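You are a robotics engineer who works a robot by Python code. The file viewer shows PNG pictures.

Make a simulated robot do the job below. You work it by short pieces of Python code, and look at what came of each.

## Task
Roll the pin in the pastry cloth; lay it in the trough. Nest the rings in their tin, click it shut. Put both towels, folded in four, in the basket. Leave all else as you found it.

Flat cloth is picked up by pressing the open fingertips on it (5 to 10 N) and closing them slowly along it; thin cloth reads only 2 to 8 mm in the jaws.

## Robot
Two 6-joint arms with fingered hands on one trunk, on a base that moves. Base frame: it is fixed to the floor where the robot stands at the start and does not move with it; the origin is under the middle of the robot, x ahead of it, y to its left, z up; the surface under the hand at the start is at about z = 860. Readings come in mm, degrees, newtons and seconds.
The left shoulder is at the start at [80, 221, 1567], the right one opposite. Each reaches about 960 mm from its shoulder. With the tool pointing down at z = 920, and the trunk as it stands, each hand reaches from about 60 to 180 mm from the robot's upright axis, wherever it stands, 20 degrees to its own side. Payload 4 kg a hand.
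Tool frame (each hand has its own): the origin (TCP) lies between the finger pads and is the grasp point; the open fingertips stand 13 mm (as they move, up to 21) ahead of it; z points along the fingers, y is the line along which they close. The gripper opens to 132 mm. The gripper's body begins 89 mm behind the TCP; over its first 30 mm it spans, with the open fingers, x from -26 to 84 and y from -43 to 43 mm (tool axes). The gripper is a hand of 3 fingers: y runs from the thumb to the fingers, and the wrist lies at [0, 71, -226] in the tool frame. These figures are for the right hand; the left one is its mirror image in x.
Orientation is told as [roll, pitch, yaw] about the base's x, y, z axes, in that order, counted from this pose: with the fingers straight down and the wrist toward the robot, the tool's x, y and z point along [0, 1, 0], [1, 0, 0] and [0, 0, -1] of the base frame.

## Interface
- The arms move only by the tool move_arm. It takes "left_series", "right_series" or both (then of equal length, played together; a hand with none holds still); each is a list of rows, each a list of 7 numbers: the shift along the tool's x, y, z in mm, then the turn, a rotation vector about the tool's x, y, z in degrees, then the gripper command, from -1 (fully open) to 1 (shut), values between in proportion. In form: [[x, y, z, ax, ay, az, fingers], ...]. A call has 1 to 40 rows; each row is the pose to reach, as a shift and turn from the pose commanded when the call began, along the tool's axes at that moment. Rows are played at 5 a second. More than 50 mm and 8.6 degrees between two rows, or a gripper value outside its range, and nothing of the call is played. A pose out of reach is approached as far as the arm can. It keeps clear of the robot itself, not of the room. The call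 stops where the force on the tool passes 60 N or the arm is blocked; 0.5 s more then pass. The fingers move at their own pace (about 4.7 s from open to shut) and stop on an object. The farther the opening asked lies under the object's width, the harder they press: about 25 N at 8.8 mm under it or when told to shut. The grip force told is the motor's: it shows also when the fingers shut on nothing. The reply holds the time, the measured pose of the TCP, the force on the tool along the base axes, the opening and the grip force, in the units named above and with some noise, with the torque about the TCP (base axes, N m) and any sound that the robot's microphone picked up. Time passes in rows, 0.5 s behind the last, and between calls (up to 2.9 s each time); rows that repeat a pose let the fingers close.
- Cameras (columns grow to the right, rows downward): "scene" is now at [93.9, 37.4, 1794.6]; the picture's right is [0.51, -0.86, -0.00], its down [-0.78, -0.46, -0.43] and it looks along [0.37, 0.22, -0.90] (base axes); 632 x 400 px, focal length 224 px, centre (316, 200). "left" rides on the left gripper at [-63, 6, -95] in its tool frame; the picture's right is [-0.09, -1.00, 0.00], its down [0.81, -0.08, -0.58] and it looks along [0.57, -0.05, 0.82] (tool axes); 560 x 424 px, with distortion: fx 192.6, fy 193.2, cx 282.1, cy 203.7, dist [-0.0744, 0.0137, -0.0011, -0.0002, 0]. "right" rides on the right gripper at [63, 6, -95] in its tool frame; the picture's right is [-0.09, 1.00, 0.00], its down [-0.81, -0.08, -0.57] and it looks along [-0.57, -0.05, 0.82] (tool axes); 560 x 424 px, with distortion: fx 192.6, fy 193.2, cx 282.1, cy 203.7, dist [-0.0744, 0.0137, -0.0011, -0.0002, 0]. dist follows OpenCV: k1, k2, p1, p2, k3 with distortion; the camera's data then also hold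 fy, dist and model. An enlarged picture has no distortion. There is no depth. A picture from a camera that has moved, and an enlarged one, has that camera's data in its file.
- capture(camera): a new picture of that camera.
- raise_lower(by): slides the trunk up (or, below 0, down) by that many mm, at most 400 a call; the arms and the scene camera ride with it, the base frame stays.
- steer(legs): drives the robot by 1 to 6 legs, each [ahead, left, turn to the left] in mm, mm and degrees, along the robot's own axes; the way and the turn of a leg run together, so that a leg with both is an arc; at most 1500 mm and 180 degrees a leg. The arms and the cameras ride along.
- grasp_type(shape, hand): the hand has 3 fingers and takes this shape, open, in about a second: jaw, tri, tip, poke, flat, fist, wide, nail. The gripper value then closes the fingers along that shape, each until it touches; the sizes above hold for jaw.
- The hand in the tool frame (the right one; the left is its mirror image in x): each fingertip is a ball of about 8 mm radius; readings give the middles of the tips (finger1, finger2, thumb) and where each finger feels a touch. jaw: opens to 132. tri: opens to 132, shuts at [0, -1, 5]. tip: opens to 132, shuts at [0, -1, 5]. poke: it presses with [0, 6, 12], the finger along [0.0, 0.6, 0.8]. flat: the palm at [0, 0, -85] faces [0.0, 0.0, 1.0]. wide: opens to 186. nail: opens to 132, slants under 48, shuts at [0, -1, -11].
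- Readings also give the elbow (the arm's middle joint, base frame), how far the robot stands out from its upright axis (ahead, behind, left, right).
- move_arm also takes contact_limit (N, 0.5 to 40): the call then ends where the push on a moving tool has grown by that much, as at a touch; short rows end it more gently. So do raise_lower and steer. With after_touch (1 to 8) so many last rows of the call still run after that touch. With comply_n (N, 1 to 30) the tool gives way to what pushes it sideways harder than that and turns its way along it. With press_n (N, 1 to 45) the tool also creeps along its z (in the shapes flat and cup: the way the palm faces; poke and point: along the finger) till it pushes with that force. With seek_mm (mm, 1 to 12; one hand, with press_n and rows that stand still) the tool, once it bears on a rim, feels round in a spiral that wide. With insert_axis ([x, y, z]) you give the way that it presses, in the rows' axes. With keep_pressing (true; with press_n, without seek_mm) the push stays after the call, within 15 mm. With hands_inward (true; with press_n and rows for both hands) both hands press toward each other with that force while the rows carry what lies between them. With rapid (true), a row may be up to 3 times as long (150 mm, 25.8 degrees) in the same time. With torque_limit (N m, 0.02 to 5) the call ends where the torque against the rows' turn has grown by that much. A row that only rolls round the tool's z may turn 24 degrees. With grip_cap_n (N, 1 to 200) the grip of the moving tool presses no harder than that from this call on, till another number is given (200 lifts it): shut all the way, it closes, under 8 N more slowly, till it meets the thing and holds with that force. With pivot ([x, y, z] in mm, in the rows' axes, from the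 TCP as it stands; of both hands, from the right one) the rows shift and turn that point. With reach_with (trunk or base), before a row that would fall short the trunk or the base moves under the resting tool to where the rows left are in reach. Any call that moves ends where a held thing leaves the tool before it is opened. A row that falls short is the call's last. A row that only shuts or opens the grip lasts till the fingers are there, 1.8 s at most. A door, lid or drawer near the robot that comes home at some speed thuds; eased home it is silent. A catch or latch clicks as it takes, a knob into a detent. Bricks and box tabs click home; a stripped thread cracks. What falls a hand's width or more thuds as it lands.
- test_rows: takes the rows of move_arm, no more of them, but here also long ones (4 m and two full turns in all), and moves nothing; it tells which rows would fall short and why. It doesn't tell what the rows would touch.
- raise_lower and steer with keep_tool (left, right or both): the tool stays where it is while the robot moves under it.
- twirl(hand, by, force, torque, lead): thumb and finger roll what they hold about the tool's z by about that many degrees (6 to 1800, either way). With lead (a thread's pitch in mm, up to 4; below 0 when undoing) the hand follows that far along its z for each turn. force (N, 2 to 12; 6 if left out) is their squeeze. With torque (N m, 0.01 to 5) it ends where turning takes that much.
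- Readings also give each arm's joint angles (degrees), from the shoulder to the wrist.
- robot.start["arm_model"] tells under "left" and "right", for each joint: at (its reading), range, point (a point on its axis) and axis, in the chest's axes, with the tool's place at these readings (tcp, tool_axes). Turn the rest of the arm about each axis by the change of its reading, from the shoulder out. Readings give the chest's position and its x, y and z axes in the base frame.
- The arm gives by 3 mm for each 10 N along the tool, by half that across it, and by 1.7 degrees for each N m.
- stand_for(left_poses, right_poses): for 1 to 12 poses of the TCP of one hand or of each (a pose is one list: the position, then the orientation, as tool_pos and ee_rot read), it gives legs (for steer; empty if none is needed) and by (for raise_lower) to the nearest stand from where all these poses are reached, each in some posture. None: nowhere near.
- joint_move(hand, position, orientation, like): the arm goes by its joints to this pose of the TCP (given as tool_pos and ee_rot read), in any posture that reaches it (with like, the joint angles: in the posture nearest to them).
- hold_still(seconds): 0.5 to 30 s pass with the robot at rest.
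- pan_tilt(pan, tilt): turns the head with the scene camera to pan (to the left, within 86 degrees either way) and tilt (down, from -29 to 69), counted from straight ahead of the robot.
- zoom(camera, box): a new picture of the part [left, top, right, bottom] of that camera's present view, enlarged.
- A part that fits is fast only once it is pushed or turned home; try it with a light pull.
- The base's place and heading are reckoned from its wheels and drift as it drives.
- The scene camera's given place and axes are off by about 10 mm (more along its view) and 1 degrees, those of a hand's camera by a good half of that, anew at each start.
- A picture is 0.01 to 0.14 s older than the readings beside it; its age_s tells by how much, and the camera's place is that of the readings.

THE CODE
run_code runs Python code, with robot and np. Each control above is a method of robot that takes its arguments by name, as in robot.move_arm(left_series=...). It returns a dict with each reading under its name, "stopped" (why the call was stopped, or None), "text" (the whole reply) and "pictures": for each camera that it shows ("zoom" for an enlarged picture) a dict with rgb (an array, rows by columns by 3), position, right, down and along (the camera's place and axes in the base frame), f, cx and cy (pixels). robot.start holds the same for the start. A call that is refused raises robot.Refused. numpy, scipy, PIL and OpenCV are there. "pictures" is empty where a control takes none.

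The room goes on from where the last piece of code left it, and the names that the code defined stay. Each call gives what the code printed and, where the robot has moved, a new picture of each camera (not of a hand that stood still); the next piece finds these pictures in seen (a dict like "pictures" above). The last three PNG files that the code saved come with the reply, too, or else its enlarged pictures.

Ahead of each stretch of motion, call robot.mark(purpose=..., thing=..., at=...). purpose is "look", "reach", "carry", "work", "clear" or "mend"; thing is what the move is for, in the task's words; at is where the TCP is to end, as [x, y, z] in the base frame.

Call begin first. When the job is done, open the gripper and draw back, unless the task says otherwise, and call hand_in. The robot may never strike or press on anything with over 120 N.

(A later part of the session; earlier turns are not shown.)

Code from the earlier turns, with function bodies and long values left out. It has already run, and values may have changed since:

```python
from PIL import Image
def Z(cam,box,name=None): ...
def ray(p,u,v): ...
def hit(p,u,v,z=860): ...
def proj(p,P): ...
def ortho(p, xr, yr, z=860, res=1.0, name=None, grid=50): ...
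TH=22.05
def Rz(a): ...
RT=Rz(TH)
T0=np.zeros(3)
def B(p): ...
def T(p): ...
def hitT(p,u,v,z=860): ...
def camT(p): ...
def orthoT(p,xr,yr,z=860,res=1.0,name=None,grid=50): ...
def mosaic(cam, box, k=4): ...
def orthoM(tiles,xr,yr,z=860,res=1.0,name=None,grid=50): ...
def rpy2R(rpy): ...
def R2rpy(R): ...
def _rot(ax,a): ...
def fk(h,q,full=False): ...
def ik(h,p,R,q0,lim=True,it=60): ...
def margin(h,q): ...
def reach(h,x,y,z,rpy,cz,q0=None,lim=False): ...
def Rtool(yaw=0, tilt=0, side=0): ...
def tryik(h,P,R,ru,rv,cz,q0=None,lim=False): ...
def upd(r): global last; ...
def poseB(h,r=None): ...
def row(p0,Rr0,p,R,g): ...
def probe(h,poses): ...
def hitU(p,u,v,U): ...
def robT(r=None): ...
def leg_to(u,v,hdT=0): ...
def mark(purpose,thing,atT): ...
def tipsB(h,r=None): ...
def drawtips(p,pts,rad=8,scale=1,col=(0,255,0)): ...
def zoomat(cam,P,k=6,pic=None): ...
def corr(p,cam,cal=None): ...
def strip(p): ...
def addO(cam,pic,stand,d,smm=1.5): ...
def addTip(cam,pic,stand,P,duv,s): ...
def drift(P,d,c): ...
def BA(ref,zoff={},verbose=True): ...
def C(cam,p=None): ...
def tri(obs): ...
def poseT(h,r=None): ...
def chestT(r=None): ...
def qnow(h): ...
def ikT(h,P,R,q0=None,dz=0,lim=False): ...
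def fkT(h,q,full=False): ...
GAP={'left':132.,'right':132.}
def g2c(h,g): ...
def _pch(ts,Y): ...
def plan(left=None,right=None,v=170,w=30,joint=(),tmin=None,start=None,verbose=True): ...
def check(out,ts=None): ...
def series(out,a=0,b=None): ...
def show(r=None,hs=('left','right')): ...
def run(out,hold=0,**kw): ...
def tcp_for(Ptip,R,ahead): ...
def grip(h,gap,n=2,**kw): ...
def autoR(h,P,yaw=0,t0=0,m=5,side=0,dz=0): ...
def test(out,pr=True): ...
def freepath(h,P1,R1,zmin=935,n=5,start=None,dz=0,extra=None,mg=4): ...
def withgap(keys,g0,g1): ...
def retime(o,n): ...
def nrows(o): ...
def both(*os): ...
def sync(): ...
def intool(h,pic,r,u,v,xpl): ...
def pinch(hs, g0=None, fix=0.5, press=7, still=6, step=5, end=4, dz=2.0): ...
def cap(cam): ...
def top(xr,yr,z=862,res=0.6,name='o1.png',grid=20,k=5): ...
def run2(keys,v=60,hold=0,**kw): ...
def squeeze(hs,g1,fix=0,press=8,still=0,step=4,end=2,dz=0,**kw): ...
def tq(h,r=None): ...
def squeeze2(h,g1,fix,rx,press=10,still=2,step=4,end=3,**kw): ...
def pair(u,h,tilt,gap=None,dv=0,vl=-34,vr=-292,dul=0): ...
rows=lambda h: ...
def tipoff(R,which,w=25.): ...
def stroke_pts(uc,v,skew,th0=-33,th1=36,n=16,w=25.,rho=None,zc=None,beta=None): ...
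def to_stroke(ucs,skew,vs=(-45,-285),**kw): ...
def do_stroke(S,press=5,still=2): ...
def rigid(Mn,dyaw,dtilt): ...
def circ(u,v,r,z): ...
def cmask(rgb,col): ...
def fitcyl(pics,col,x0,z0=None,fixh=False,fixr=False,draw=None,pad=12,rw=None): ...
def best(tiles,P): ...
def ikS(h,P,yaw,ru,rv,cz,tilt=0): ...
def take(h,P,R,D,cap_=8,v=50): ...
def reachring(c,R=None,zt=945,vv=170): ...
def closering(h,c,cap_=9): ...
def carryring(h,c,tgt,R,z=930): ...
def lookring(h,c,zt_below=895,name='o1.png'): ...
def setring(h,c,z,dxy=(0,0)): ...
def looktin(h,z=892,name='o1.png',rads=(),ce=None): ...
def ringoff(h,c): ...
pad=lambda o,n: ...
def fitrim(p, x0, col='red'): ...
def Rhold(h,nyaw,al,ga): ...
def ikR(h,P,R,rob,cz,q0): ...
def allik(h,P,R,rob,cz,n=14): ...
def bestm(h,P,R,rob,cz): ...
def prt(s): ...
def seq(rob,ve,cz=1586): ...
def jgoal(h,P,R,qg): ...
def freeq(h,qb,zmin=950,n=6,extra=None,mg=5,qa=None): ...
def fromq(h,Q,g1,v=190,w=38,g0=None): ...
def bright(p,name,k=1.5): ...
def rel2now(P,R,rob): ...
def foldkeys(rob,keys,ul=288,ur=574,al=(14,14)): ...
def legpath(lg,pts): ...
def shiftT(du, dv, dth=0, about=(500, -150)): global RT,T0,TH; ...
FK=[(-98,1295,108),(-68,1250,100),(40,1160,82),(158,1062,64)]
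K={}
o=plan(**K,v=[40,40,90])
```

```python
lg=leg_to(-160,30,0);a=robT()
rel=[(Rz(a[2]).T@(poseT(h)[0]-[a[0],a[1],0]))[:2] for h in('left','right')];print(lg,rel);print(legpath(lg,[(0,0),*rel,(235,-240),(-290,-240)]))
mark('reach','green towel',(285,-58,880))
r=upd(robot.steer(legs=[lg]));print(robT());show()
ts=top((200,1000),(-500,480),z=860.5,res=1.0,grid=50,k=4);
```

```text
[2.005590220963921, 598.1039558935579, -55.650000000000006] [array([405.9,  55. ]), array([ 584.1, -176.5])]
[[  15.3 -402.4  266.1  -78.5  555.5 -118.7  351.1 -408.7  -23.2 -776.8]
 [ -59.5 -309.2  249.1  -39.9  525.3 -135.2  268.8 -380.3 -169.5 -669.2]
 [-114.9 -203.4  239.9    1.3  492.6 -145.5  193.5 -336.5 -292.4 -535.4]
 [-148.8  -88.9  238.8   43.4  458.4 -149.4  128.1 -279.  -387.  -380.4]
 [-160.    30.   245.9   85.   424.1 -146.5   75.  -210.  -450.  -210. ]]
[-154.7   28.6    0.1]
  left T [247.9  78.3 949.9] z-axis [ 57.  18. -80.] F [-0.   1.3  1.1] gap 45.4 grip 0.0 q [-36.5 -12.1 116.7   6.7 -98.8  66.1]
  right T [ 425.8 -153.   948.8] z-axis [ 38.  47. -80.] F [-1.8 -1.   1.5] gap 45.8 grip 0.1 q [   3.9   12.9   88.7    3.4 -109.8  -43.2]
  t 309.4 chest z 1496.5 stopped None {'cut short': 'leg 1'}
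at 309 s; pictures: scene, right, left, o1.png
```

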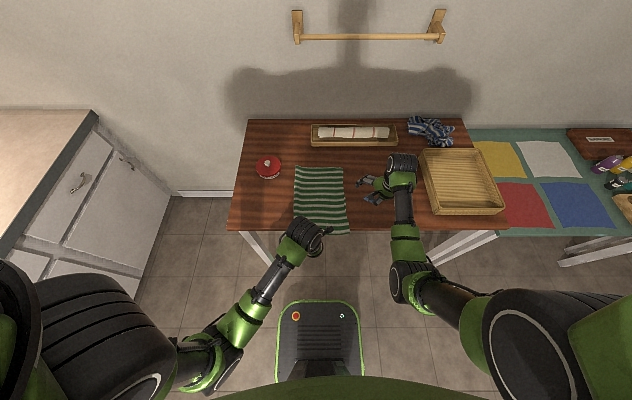

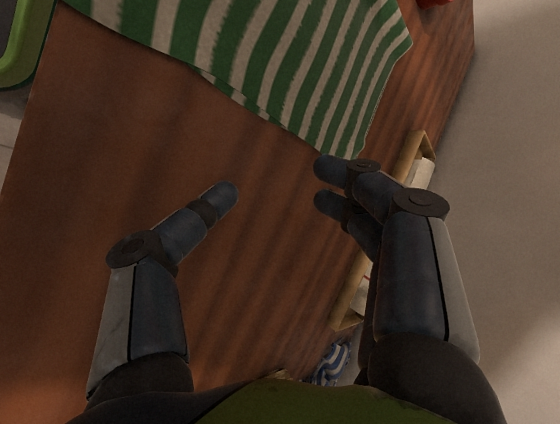

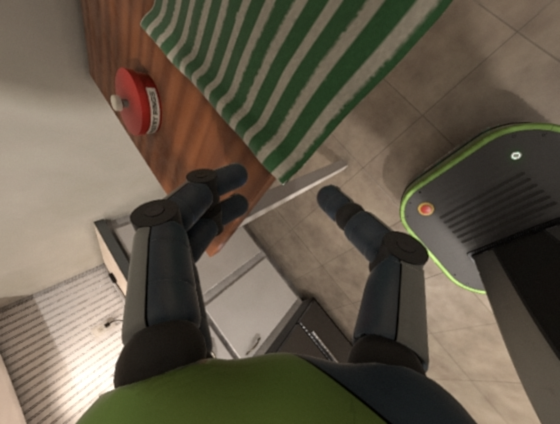

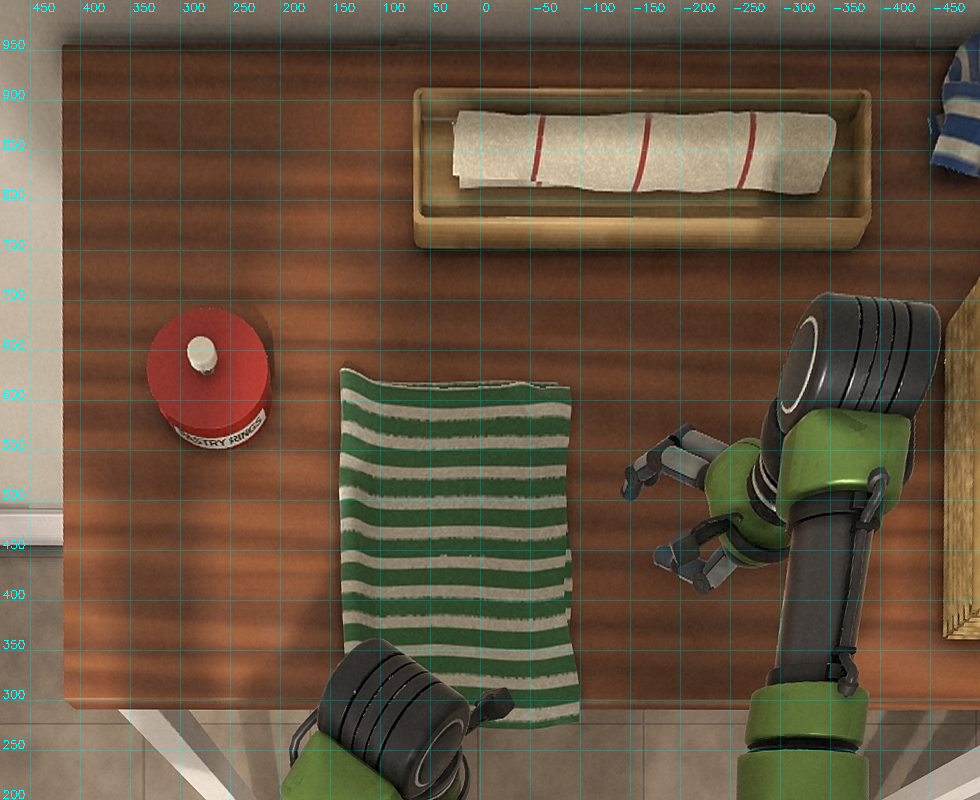

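```python
print([l for l in r['text'].split('\n') if 'short' in l or 'stands' in l or 'heard' in l])
shiftT(11,-5)
a=orthoT(cap('left'),(230,380),(-130,190),z=861,res=0.3,grid=10);
pz=C('scene',zoomat('scene',B((290,30,861)),6,cap('scene')));b=orthoT(pz,(230,380),(-130,190),z=861,res=0.3,grid=10)
Image.fromarray(np.vstack([a,b])).save('o1.png');print(T(cap('left')['position']),T(pz['position']))
```

```text
['stands out: [630.0, 290.0, 320.0, 300.0]', 'cut short: leg 1']
[ 213.8    7.5 1044.1] [ -57.5   38.5 1732.8]
at 309 s; pictures: o1.png
```

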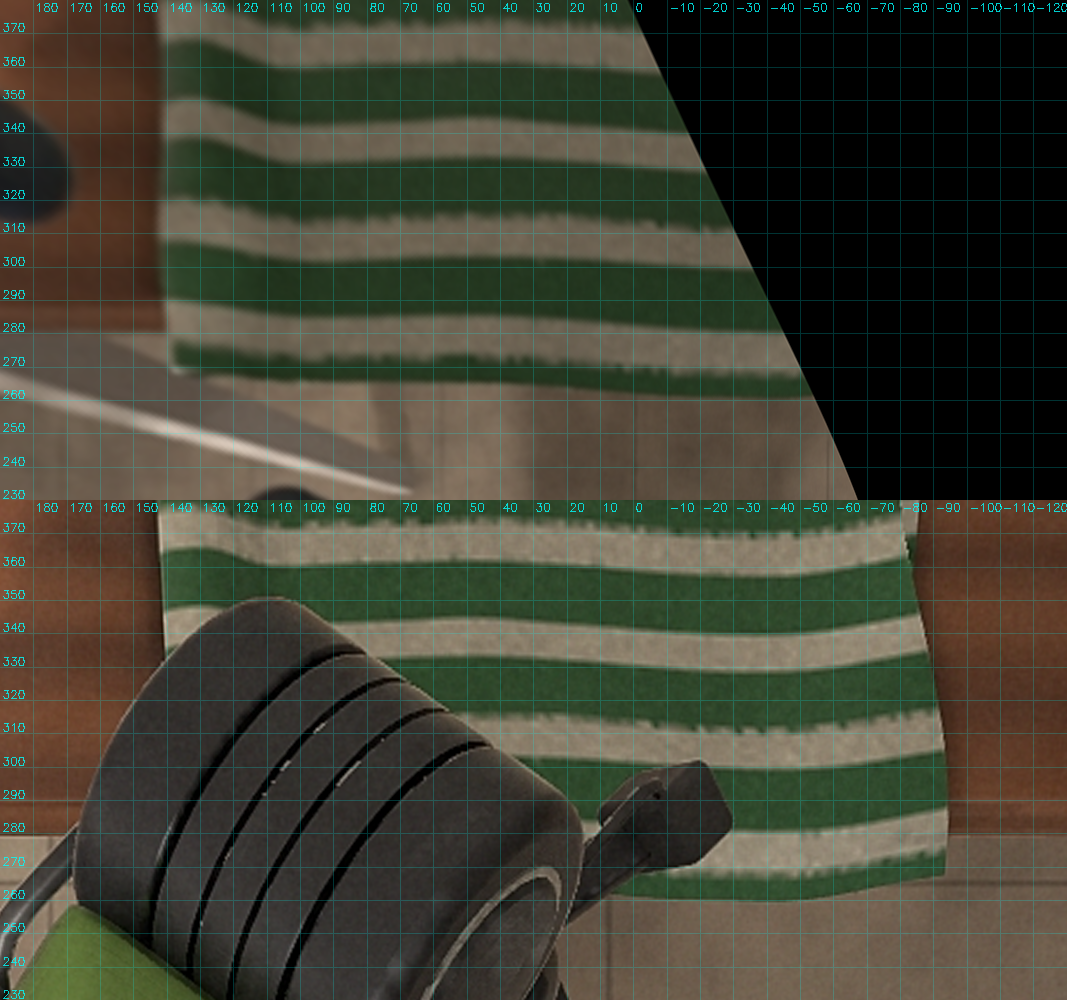

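```python
sync()
R75=Rtool(0,75);GV=dict(left=116.,right=-62.)
def edgeclear(f):
    # keep the hand over the table high, or in front of it
    P=f[0];return np.array([max(0,min(P[0]-235,945-P[2]))*4])
os_=[]
for h in('left','right'):
    kk=freepath(h,(235,GV[h],868),R75,zmin=860,n=5,extra=edgeclear)
    os_.append(plan(**{h:withgap(kk,GAP[h],40)+[((279,GV[h],866),R75,40)]},joint=True,v=[150]*5+[55],w=35))
o=both(*os_);print(np.c_[o['left'][0],o['right'][0]][::2])
if test(o):
    r=run(o)
    zl2=C('left',Z('left',[150,60,430,272]));bright(zl2,'z1.png',1.3)
    zr2=C('right',Z('right',[130,60,410,272]));bright(zr2,'z2.png',1.6)
```

```text
left rows 15 keys [2, 4, 6, 8, 10, 15] min margin 19.6 at 1 [-37.3 -13.4 115.8   4.1 -95.4  64.4] ikerr 0.0 max dq 6 end q [-38.6 -20.9  93.1 -28.9 -47.3  53.9] zmin 861 wrist umax 155 zmin 989
right rows 17 keys [3, 6, 8, 10, 12, 17] min margin 6.8 at 1 [   2.7   10.2   91.8    3.1 -108.2  -40.2] ikerr 0.0 max dq 15 end q [-37.4 -21.3  93.5 -28.5 -46.9  52.3] zmin 866 wrist umax 376 zmin 991
[[ 236.9   83.4  949.9  414.7 -148.   948.8]
 [ 235.2   88.5  935.   377.5 -134.3  947.8]
 [ 234.8   94.1  919.8  328.7 -119.6  950.5]
 [ 234.8  100.   905.2  286.3 -106.6  944.7]
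 [ 234.7  105.4  891.   235.7  -90.   922.5]
 [ 236.4  113.6  877.3  229.2  -75.5  895.7]
 [ 236.   115.9  864.4  235.   -62.   868. ]
 [ 252.5  114.9  861.5  254.7  -54.5  865.8]
 [ 274.6  115.6  864.9  275.4  -60.2  865.8]]
  left T [279.  117.9 866.1] z-axis [ 96.  -0. -26.] F [-1.9  2.4  2. ] gap 40.0 grip 0.0 q [-39.  -21.1  93.6 -28.8 -47.8  53.9]
  right T [278.3 -60.8 866.3] z-axis [ 97.  -0. -26.] F [-0.5  0.3  0.8] gap 39.7 grip 0.0 q [-37.4 -21.9  94.1 -28.4 -47.1  52.2]
  t 313.7 chest z 1496.5 stopped None {"left joints allow a turn about the tool's z of": [210.0, -50.0], "right joints allow a turn about the tool's z of": [40.0, -210.0]}
at 314 s; pictures: scene, right, left, z1.png, z2.png
```

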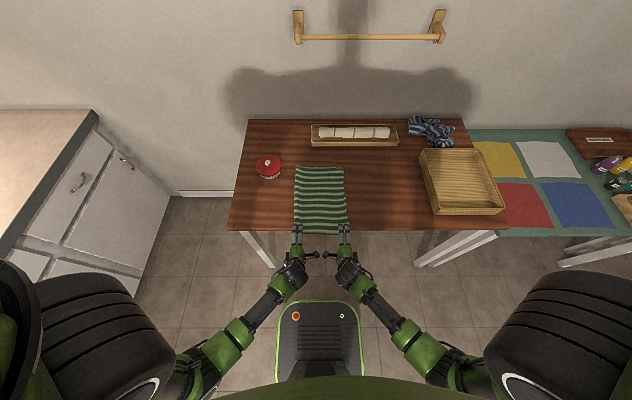

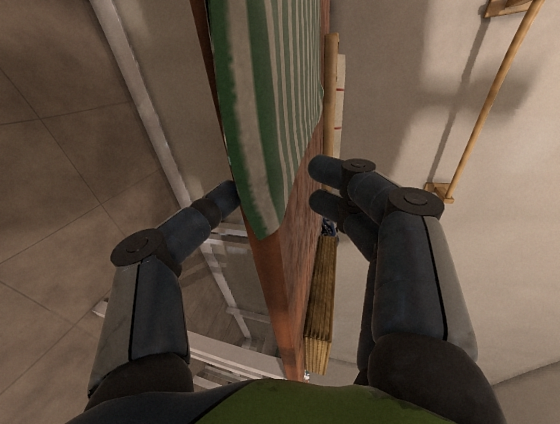

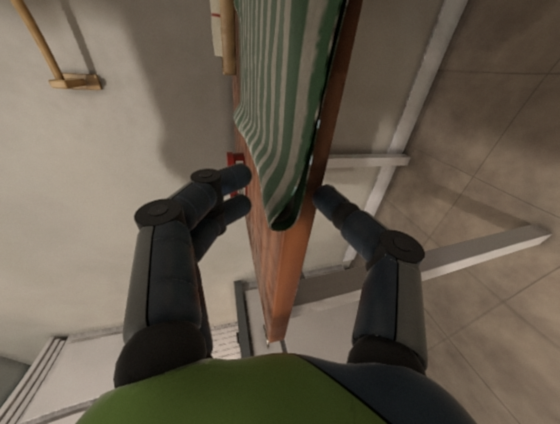

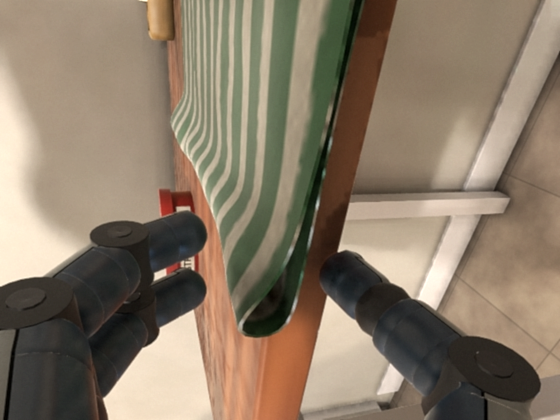

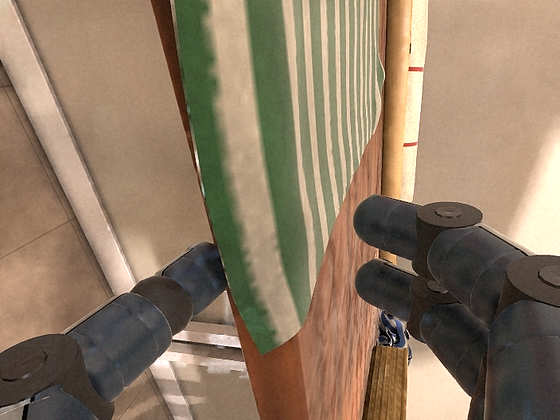

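```python
def thumbpath(h,pts,R):
    # pts: (u,z,gap) of the thumb's tip centre
    v=GV[h];return [(np.array([u,v,z])-R@np.array([0,-(g/2+8.5),3.6]),R,g) for u,z,g in pts]
def scoop(ue=289.):
    pts=[(ue-9.5,850,40),(ue-9,862,38),(ue-4,870,34),(ue+4,871.5,28),(ue+5,872,0)]
    o=plan(**{h:thumbpath(h,pts,R75) for h in GV},v=28)
    r=run(o,hold=3);print(r['left_fingertips'],r['right_fingertips'])
    zl2=C('left',Z('left',[150,60,430,272]));bright(zl2,'z1.png',1.3)
    zr2=C('right',Z('right',[130,60,410,272]));bright(zr2,'z2.png',1.6)
    return r
r=scoop()
```

```text
left rows 15 keys [3, 5, 7, 9, 15] min margin 44.5 at 6 [-37.7 -21.5  98.4 -26.6 -51.2  50. ] ikerr 0.0 max dq 1 end q [-36.6 -20.   95.1 -26.7 -49.2  49.7] zmin 866 wrist umax 96 zmin 994
right rows 15 keys [3, 5, 7, 9, 15] min margin 43.8 at 6 [-35.8 -22.2  98.9 -25.8 -50.3  47.7] ikerr 0.0 max dq 1 end q [-34.7 -20.7  95.7 -25.9 -48.3  47.4] zmin 866 wrist umax 96 zmin 994
  left T [293.1 115.4 881.2] z-axis [ 97.  -0. -26.] F [-1.7  2.7  1.9] gap 6.7 grip 25.2 q [-37.4 -20.2  95.4 -27.4 -49.2  50.7]
  right T [293.4 -62.2 880.8] z-axis [ 97.  -0. -26.] F [0.  0.6 0.9] gap 9.6 grip 25.3 q [-34.8 -21.2  96.  -26.5 -47.9  48. ]
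  t 317.8 chest z 1496.5 stopped None {'left_mean force': [-2.46, 1.66, 2.1], 'right_mean force': [-0.13, 0.37, 1.02], "left joints allow a turn about the tool's z of": [210.0, -50.0], "right joints allow a turn about the tool's z of": [50.0, -200.0]}
[[-11.8, 7.5, 4.1], [11.7, 7.1, 3.0], [0.3, -5.9, 0.6]] [[11.9, 8.9, 2.4], [-12.0, 10.4, 4.2], [-0.2, -5.1, 0.3]]
at 318 s; pictures: scene, right, left, z1.png, z2.png
```

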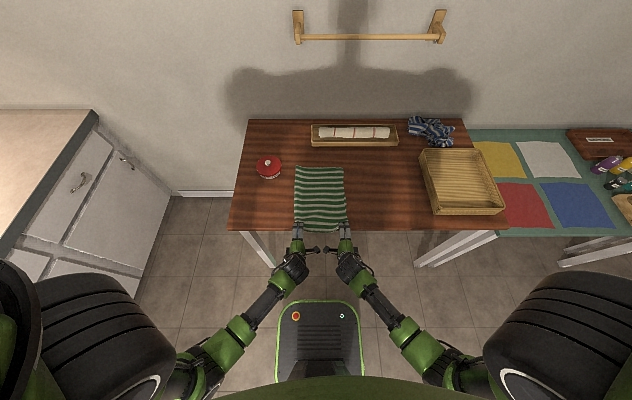

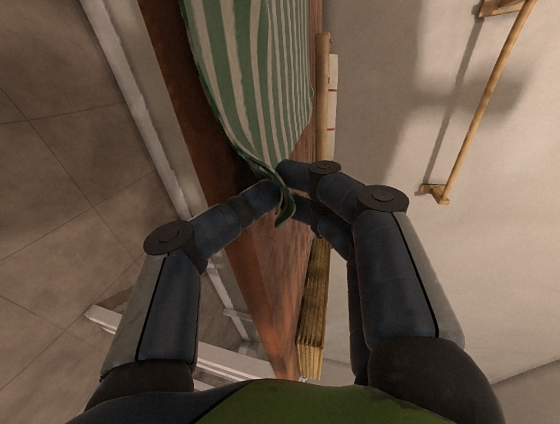

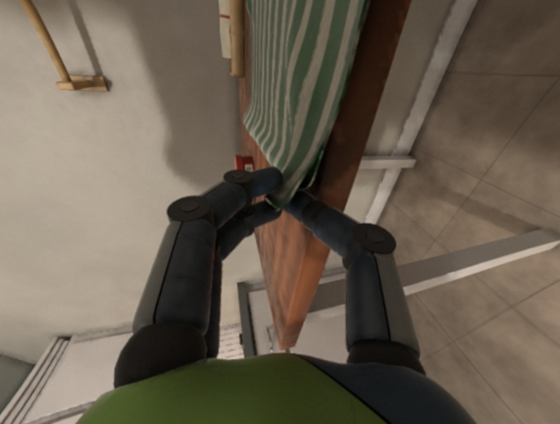

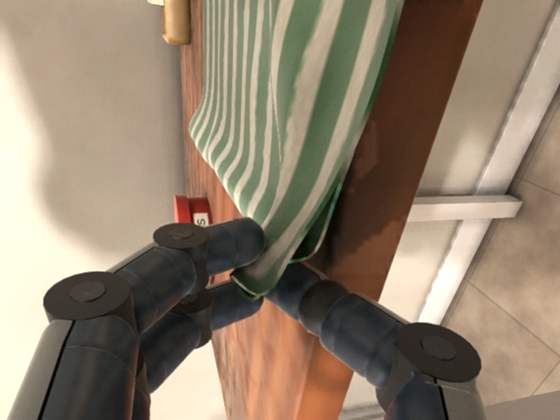

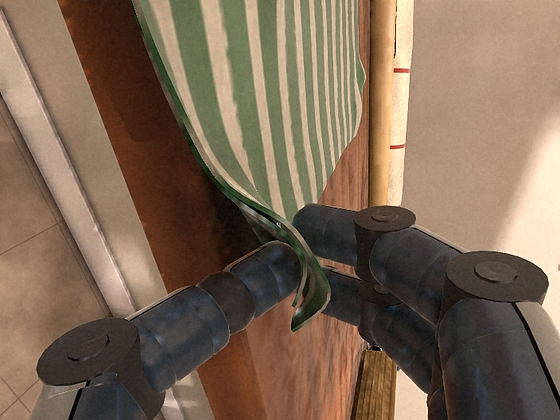

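```python
print(robT(),GAP)
show()
```

```text
[-165.7   33.8    0.1] {'left': 0.0, 'right': 0.0}
  left T [293.1 115.4 881.2] z-axis [ 97.  -0. -26.] F [-1.7  2.7  1.9] gap 6.7 grip 25.2 q [-37.4 -20.2  95.4 -27.4 -49.2  50.7]
  right T [293.4 -62.2 880.8] z-axis [ 97.  -0. -26.] F [0.  0.6 0.9] gap 9.6 grip 25.3 q [-34.8 -21.2  96.  -26.5 -47.9  48. ]
  t 317.8 chest z 1496.5 stopped None {'left_mean force': [-2.46, 1.66, 2.1], 'right_mean force': [-0.13, 0.37, 1.02], "left joints allow a turn about the tool's z of": [210.0, -50.0], "right joints allow a turn about the tool's z of": [50.0, -200.0]}
at 318 s; pictures: none, as the robot has not moved
```

```python
p=cap('scene');bright(p,'s.png',1.2)
```

```text
at 318 s; pictures: s.png
```

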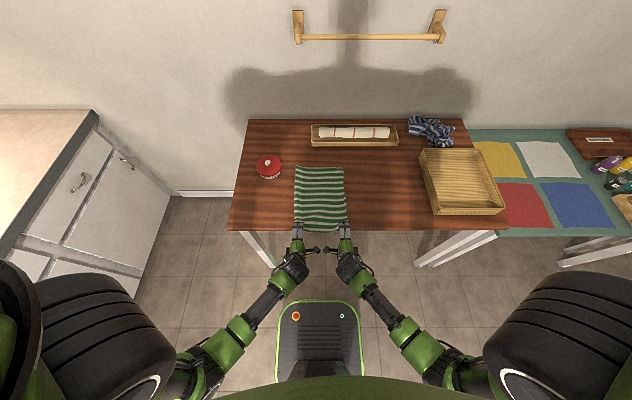

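```python
def seqm(rob,cz,keys,vc=-580,hs=88.8,q0s=None):
    res={}
    for h,s in(('left',1),('right',-1)):
        q=qnow(h) if q0s is None else q0s[h];L=[]
        for u,z,ga,al in keys:
            q,e=ikR(h,(u,vc+s*hs,z),Rhold(h,0,al,ga),rob,cz,q);L.append((margin(h,q) if e<1 else -99,q.copy()))
        res[h]=L
    return res
u0=420
keys=[(u0-5,1265,105,8),(u0,1185,95,6),(u0+30,1150,88,4),(u0+110,1085,72,2),(u0+185,1010,58,0),(u0+130,975,48,0),(u0+55,915,34,0),(u0+25,890,26,0),(u0-10,960,30,0)]
for cz in(1496,1586,1540):
  for ru in(-160,-120,-80,-40,0,40):
    r=seqm((ru,-580,0),cz,keys)
    print(cz,ru,[int(x[0]) for x in r['left']],[int(x[1][4]) for x in r['left']])
```

```text
1496 -160 [13, 20, 26, 35, 34, 24, 15, 10, 0] [-59, -62, -68, -79, -80, -90, -99, -104, -114]
1496 -120 [8, 15, 21, 33, 30, 21, 12, 8, -1] [-59, -62, -68, -81, -84, -93, -102, -106, -116]
1496 -80 [4, 10, 16, 32, 28, 19, 10, 6, -2] [-59, -62, -68, -82, -86, -95, -104, -108, -117]
1496 -40 [0, 7, 12, 26, 26, 17, 9, 5, -2] [-59, -62, -68, -83, -88, -97, -105, -109, -117]
1496 0 [-2, 4, 8, 21, 24, 16, 9, 5, -2] [-61, -64, -68, -83, -90, -98, -105, -109, -117]
1496 40 [-4, 2, 5, 16, 23, 16, 9, 5, 0] [-68, -69, -70, -83, -91, -98, -105, -109, -115]
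1586 -160 [25, 33, 39, 49, 50, 40, 32, 28, 15] [-43, -47, -53, -65, -64, -74, -82, -86, -99]
1586 -120 [20, 28, 34, 48, 46, 36, 28, 24, 13] [-43, -47, -53, -66, -68, -78, -86, -90, -101]
1586 -80 [17, 24, 29, 45, 43, 34, 26, 22, 12] [-43, -47, -53, -67, -71, -80, -88, -92, -102]
1586 -40 [13, 21, 25, 39, 40, 32, 25, 20, 12] [-45, -48, -54, -68, -74, -82, -89, -94, -102]
1586 0 [11, 18, 22, 34, 39, 31, 24, 20, 13] [-49, -51, -55, -68, -75, -83, -90, -94, -101]
1586 40 [9, 17, 20, 30, 38, 31, 24, 20, 14] [-58, -58, -58, -67, -76, -83, -90, -94, -100]
1540 -160 [19, 26, 32, 42, 41, 31, 23, 18, 7] [-51, -55, -61, -72, -73, -83, -91, -96, -107]
1540 -120 [14, 21, 27, 40, 38, 28, 20, 15, 5] [-51, -54, -61, -74, -76, -86, -94, -99, -109]
1540 -80 [10, 17, 22, 38, 35, 26, 18, 13, 5] [-51, -54, -61, -75, -79, -88, -96, -101, -109]
1540 -40 [6, 13, 18, 32, 33, 24, 17, 12, 4] [-51, -55, -61, -75, -81, -90, -97, -102, -110]
1540 0 [3, 11, 15, 27, 31, 23, 16, 12, 5] [-54, -57, -61, -75, -83, -91, -98, -102, -109]
1540 40 [1, 9, 12, 22, 31, 23, 17, 12, 6] [-62, -63, -64, -75, -83, -91, -97, -102, -108]
at 318 s; pictures: none, as the robot has not moved
```

```python
HV=dict(left=115.4,right=-62.2)
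mark('carry','green towel',(420,27,1175))
o=plan(**{h:[((312,HV[h],925),Rhold(h,0,0,78),None),((340,HV[h],985),Rhold(h,0,2,84),None)] for h in HV},v=110)
r=run(o)
zs=C('scene',Z('scene',[270,140,380,270]));bright(zs,'z3.png',1.3)
```

```text
left rows 7 keys [3, 7] min margin 39.8 at 7 [-31.1 -19.7 107.2 -25.7 -50.4  39.2] ikerr 0.0 max dq 2 end q [-31.1 -19.7 107.2 -25.7 -50.4  39.2] zmin 881 wrist umax 123 zmin 1007
right rows 7 keys [3, 7] min margin 39.3 at 7 [-29.2 -20.3 107.7 -24.4 -49.5  36.8] ikerr 0.0 max dq 3 end q [-29.2 -20.3 107.7 -24.4 -49.5  36.8] zmin 881 wrist umax 123 zmin 1007
  left T [339.8 115.  985. ] z-axis [ 99.  -3. -10.] F [-2.2  2.8  1.8] gap 6.4 grip 24.9 q [-32.4 -19.8 107.4 -27.5 -51.1  41.3]
  right T [339.9 -62.3 985.4] z-axis [ 99.   4. -10.] F [-0.7  0.2  0.5] gap 9.3 grip 24.7 q [-29.1 -21.1 108.4 -24.4 -48.9  36.9]
  t 320.0 chest z 1496.5 stopped None {"left joints allow a turn about the tool's z of": [190.0, -130.0], "right joints allow a turn about the tool's z of": [130.0, -190.0]}
at 321 s; pictures: scene, right, left, z3.png
```

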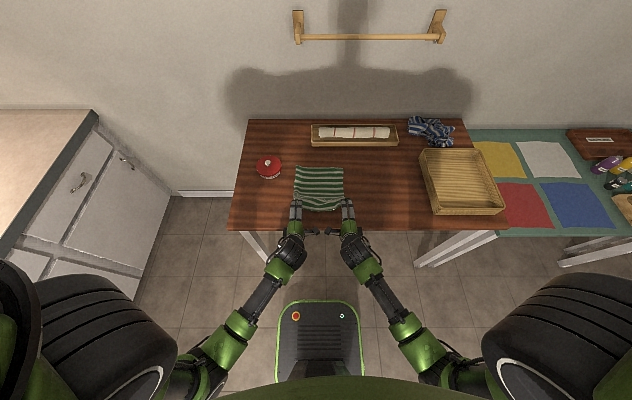

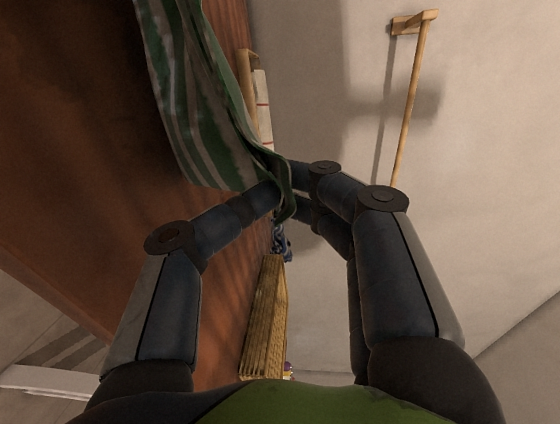

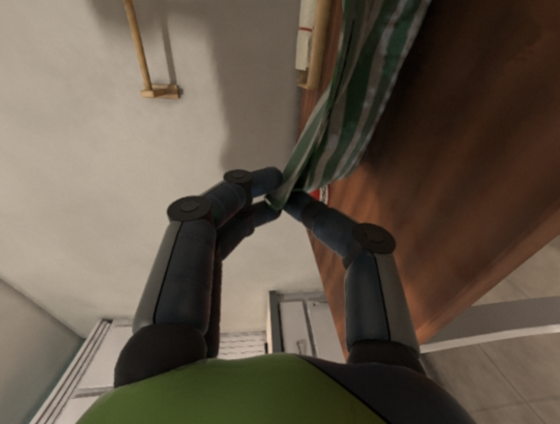

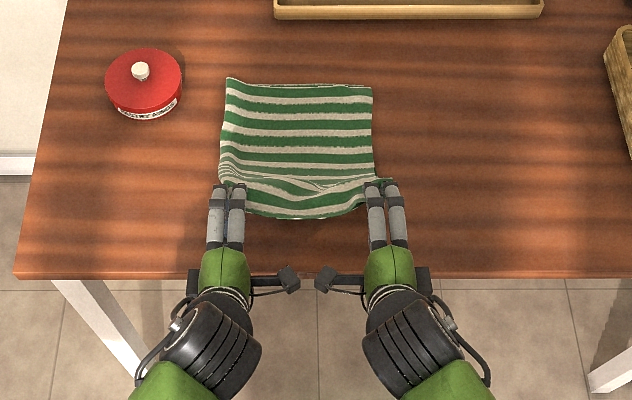

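```python
zl2=C('left',Z('left',[200,40,440,240]));bright(zl2,'z1.png',1.8)
zr2=C('right',Z('right',[110,40,370,250]));bright(zr2,'z2.png',2.2)
zs=C('scene',Z('scene',[285,160,365,220]));bright(zs,'z3.png',1.3)
```

```text
at 321 s; pictures: z1.png, z2.png, z3.png
```

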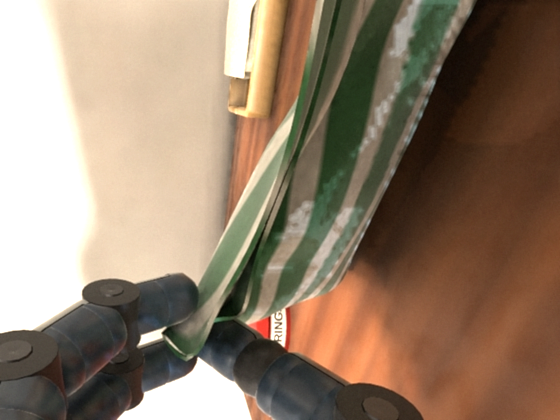

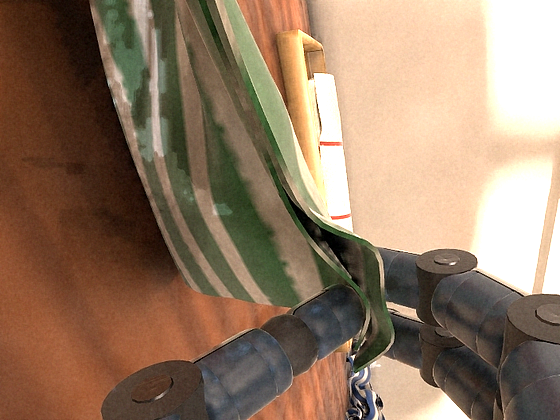

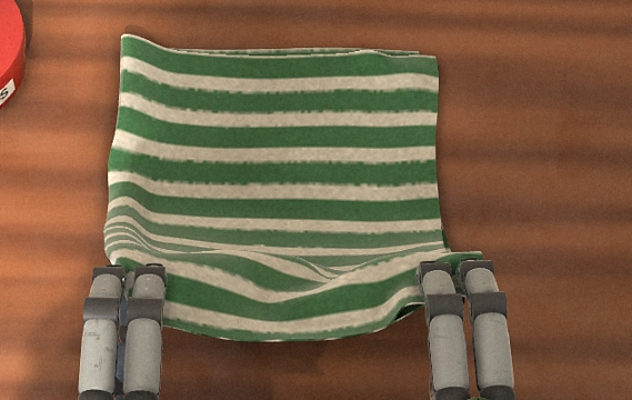

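```python
HV=dict(left=118.5,right=-65.5)
o=plan(**{h:[((385,HV[h],1080),Rhold(h,0,3,92),None),((410,HV[h],1182),Rhold(h,0,4,100),None)] for h in HV},v=130)
r=run(o)
r=upd(robot.raise_lower(by=89));show()
zs=C('scene',Z('scene',[260,110,390,230]));bright(zs,'z3.png',1.3)
```

```text
left rows 10 keys [5, 10] min margin 23.6 at 10 [-23.8 -12.  123.4 -21.4 -55.1  22.5] ikerr 0.0 max dq 3 end q [-23.8 -12.  123.4 -21.4 -55.1  22.5] zmin 985 wrist umax 176 zmin 1078
right rows 10 keys [5, 10] min margin 23.1 at 10 [-22.1 -12.4 123.9 -19.7 -54.6  20.4] ikerr 0.0 max dq 2 end q [-22.1 -12.4 123.9 -19.7 -54.6  20.4] zmin 985 wrist umax 176 zmin 1078
  left T [ 410.5  119.4 1181.3] z-axis [98. -7. 17.] F [-1.9  3.4  1.9] gap 6.4 grip 24.9 q [-24.4 -12.3 123.9 -22.1 -55.4  23.3]
  right T [ 411.4  -65.5 1181.2] z-axis [98.  7. 17.] F [-1.4  0.1  1.3] gap 9.0 grip 25.2 q [-21.9 -13.  124.6 -19.2 -54.7  20. ]
  t 323.2 chest z 1496.5 stopped None {"left joints allow a turn about the tool's z of": [170.0, -150.0], "right joints allow a turn about the tool's z of": [150.0, -170.0]}
  left T [ 411.4  119.4 1269.8] z-axis [98. -7. 17.] F [-1.8  3.1  2.1] gap 6.4 grip 25.1 q [-24.4 -12.3 123.8 -22.1 -55.3  23.3]
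  right T [ 412.2  -65.7 1270. ] z-axis [98.  7. 17.] F [-0.8  1.1  0.9] gap 9.0 grip 25.3 q [-21.8 -12.9 124.5 -19.2 -54.6  20. ]
  t 325.4 chest z 1585.5 stopped None {}
at 326 s; pictures: scene, right, left, z3.png
```

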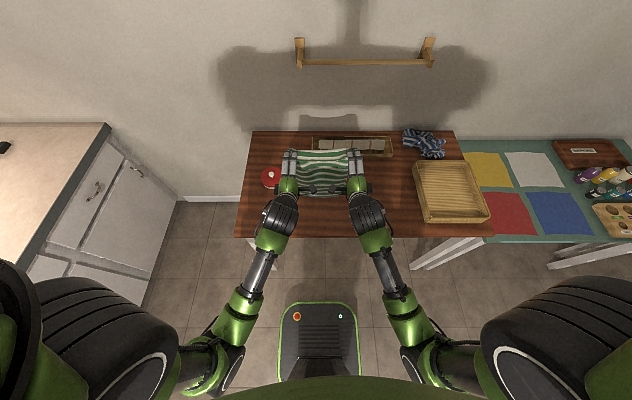

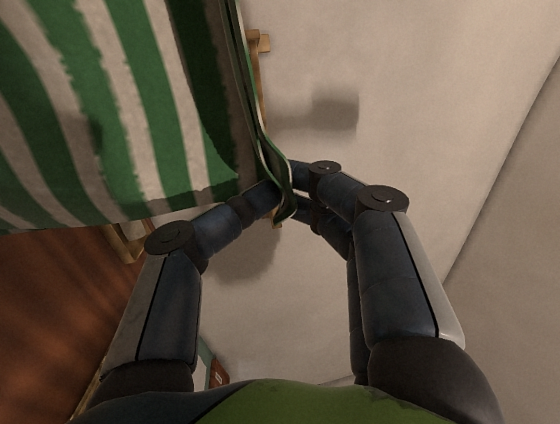

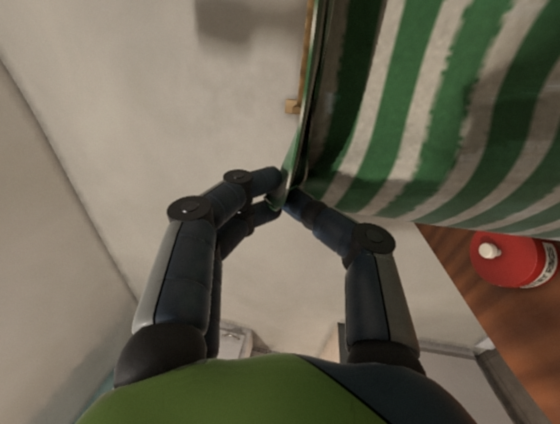

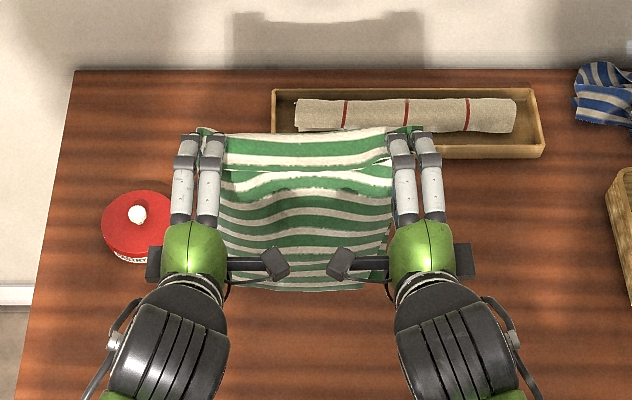

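```python
for U in(410,425,440,455): print(U,hitU(zs,320,290,U))
print(leg_to(-150,-580,0))
pl=C('left');pr=C('right')
zs=C('scene',Z('scene',[280,160,370,220]));bright(zs,'z3.png',1.3)
```

```text
410 [ 410.     3.2 1002.9]
425 [425.    1.9 976.7]
440 [440.    0.7 950.5]
455 [455.   -0.5 924.2]
[14.941895216470124, -613.8057407735116, -0.14999999999999858]
at 328 s; pictures: z3.png
```

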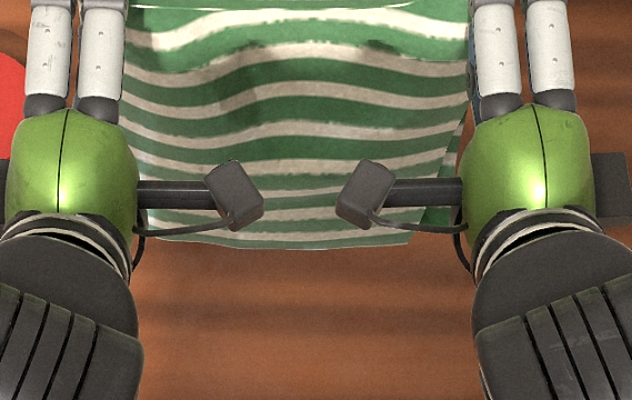

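```python
for px in[(410,243),(452,228),(135,238),(240,249),(466,110)]:
    print(px,[hitU(zs,*px,U).round() for U in(425,440,460)])
zl2=C('left',Z('left',[330,0,560,300]));bright(zl2,'z1.png',1.4)
zr2=C('right',Z('right',[0,0,230,300]));bright(zr2,'z2.png',1.8)
```

```text
(410, 243) [array([425., -54., 981.]), array([440., -57., 955.]), array([460., -61., 920.])]
(452, 228) [array([ 425.,  -79., 1000.]), array([440., -83., 975.]), array([460., -88., 941.])]
(135, 238) [array([425., 124., 989.]), array([440., 127., 963.]), array([460., 130., 929.])]
(240, 249) [array([425.,  57., 974.]), array([440.,  57., 948.]), array([460.,  58., 913.])]
(466, 110) [array([ 425.,  -73., 1131.]), array([ 440.,  -76., 1109.]), array([ 460.,  -81., 1081.])]
at 328 s; pictures: z1.png, z2.png
```

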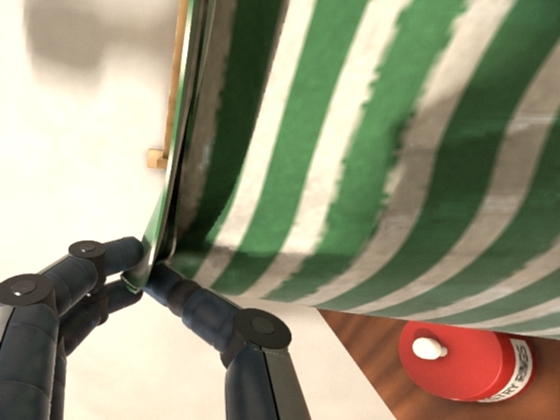

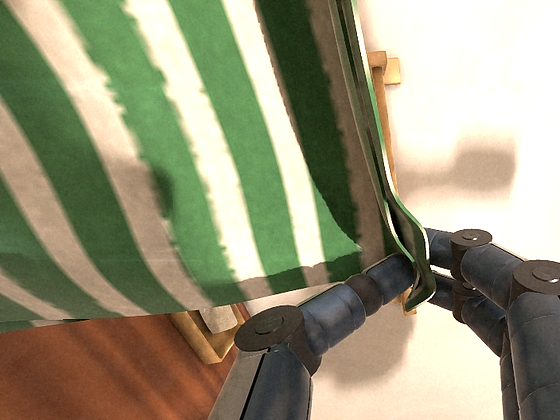

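```python
mark('carry','green towel',(427,-580,1270))
r=upd(robot.steer(legs=[leg_to(-152,-573,0)]));show();print(robT())
ts=top((260,720),(-800,-380),z=930,res=0.7,name='o1.png')
ts2=top((240,1000),(-800,460),z=860.5,res=1.5,name='o2.png',grid=50,k=3)
```

```text
left T [ 423.4 -480.5 1270.5] z-axis [98. -6. 17.] F [-2.3  3.3  2.3] gap 6.4 grip 25.6 q [-24.4 -12.3 123.9 -22.2 -55.4  23.3]
  right T [ 425.3 -665.6 1270.2] z-axis [98.  8. 17.] F [-0.7  1.4  1.1] gap 9.0 grip 25.3 q [-21.8 -13.  124.6 -19.3 -54.6  20. ]
  t 331.8 chest z 1585.6 stopped None {}
[-155.7 -566.3    0.1]
at 332 s; pictures: scene, right, left, o1.png, o2.png
```

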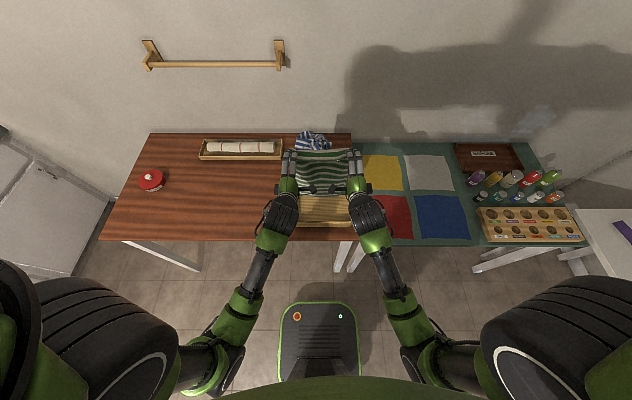

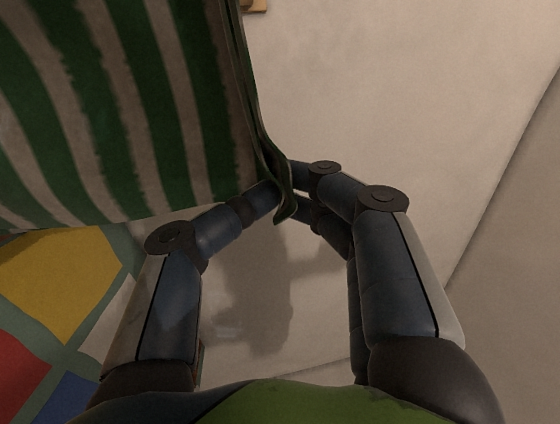

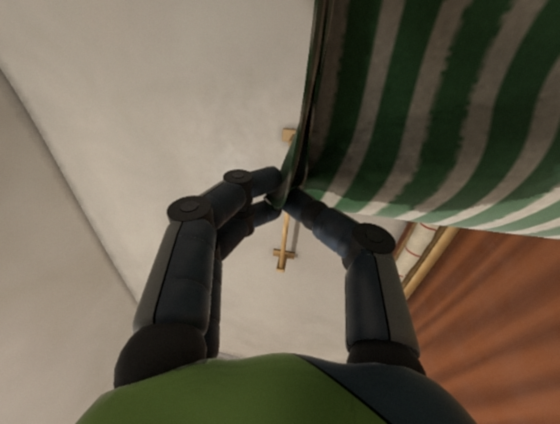

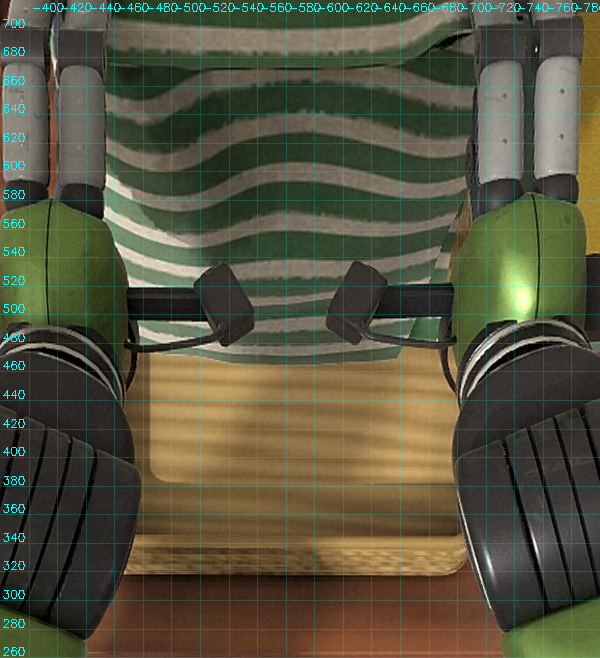

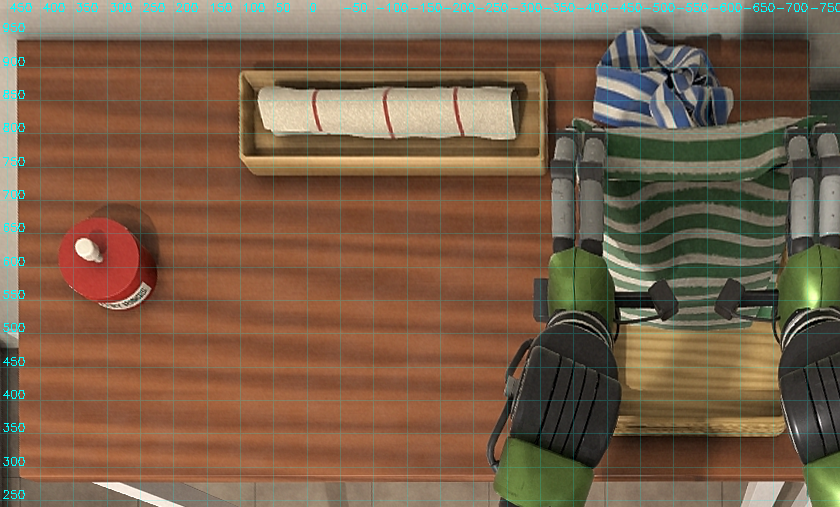

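```python
shiftT(-5,6)
ts=top((300,560),(-740,-420),z=866,res=0.5,name='o1.png',k=6)
ts2=top((860,980),(-800,-600),z=860.5,res=0.4,name='o2.png',k=6)
show();print(robT())
```

```text
left T [ 428.4 -486.5 1270.5] z-axis [98. -6. 17.] F [-2.3  3.3  2.3] gap 6.4 grip 25.6 q [-24.4 -12.3 123.9 -22.2 -55.4  23.3]
  right T [ 430.3 -671.6 1270.2] z-axis [98.  8. 17.] F [-0.7  1.4  1.1] gap 9.0 grip 25.3 q [-21.8 -13.  124.6 -19.3 -54.6  20. ]
  t 331.8 chest z 1585.6 stopped None {}
[-150.7 -572.3    0.1]
at 332 s; pictures: o1.png, o2.png
```

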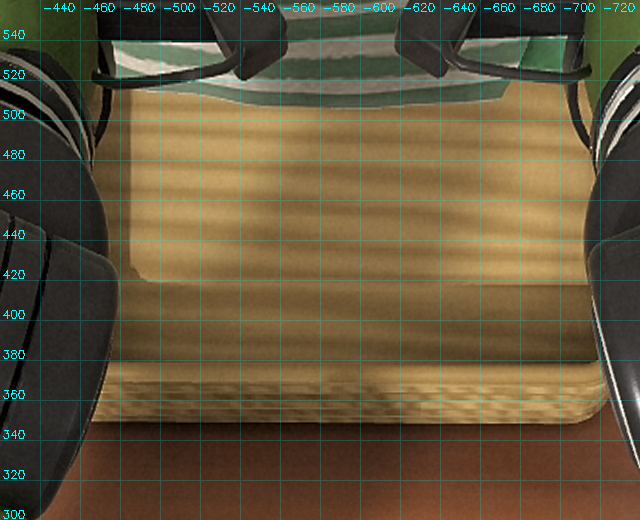

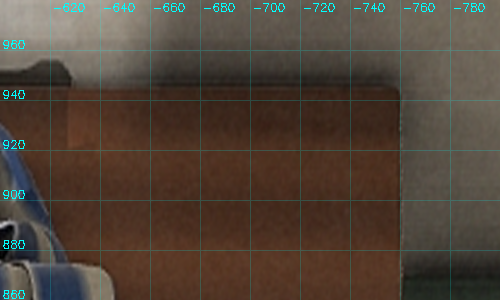

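```python
HV=dict(left=-487.5,right=-672.0)
def bk(keys): return {h:[((u,HV[h],z),Rhold(h,0,al,ga),None) for u,z,ga,al in keys] for h in HV}
mark('work','green towel',(605,-580,1032))
o=plan(**bk([(414,1225,99,4),(416,1186,96,4),(442,1160,90,3),(520,1105,76,2),(605,1032,60,0)]),v=[90,80,90,120,120])
if test(o): r=run(o)
ts=top((300,720),(-760,-400),z=868,res=0.6,name='o1.png',k=6)
```

```text
left rows 18 keys [3, 6, 9, 13, 18] min margin 24.3 at 1 [-24.1 -12.8 122.7 -22.  -54.   23.6] ikerr 0.0 max dq 9 end q [-14.5  25.4  61.2  -5.1 -67.3  15.4] zmin 1032 wrist umax 445 zmin 1206
right rows 18 keys [3, 6, 9, 13, 18] min margin 23.8 at 1 [-22.2 -13.3 123.2 -20.  -53.5  21. ] ikerr 0.0 max dq 8 end q [-13.5  24.8  62.2  -5.1 -67.7  14.8] zmin 1032 wrist umax 445 zmin 1206
  left T [ 604.7 -487.1 1032.4] z-axis [ 87.  -0. -50.] F [-2.1  2.1  1.5] gap 6.1 grip 24.9 q [-14.8  24.3  63.5  -5.2 -68.3  15.5]
  right T [ 604.4 -671.1 1032.1] z-axis [ 87.  -0. -50.] F [0.  0.5 0.4] gap 9.0 grip 25.1 q [-13.4  23.4  64.8  -4.9 -68.7  14.7]
  t 336.1 chest z 1585.6 stopped None {"left joints allow a turn about the tool's z of": [190.0, -150.0], "right joints allow a turn about the tool's z of": [150.0, -190.0]}
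at 336 s; pictures: scene, right, left, o1.png
```

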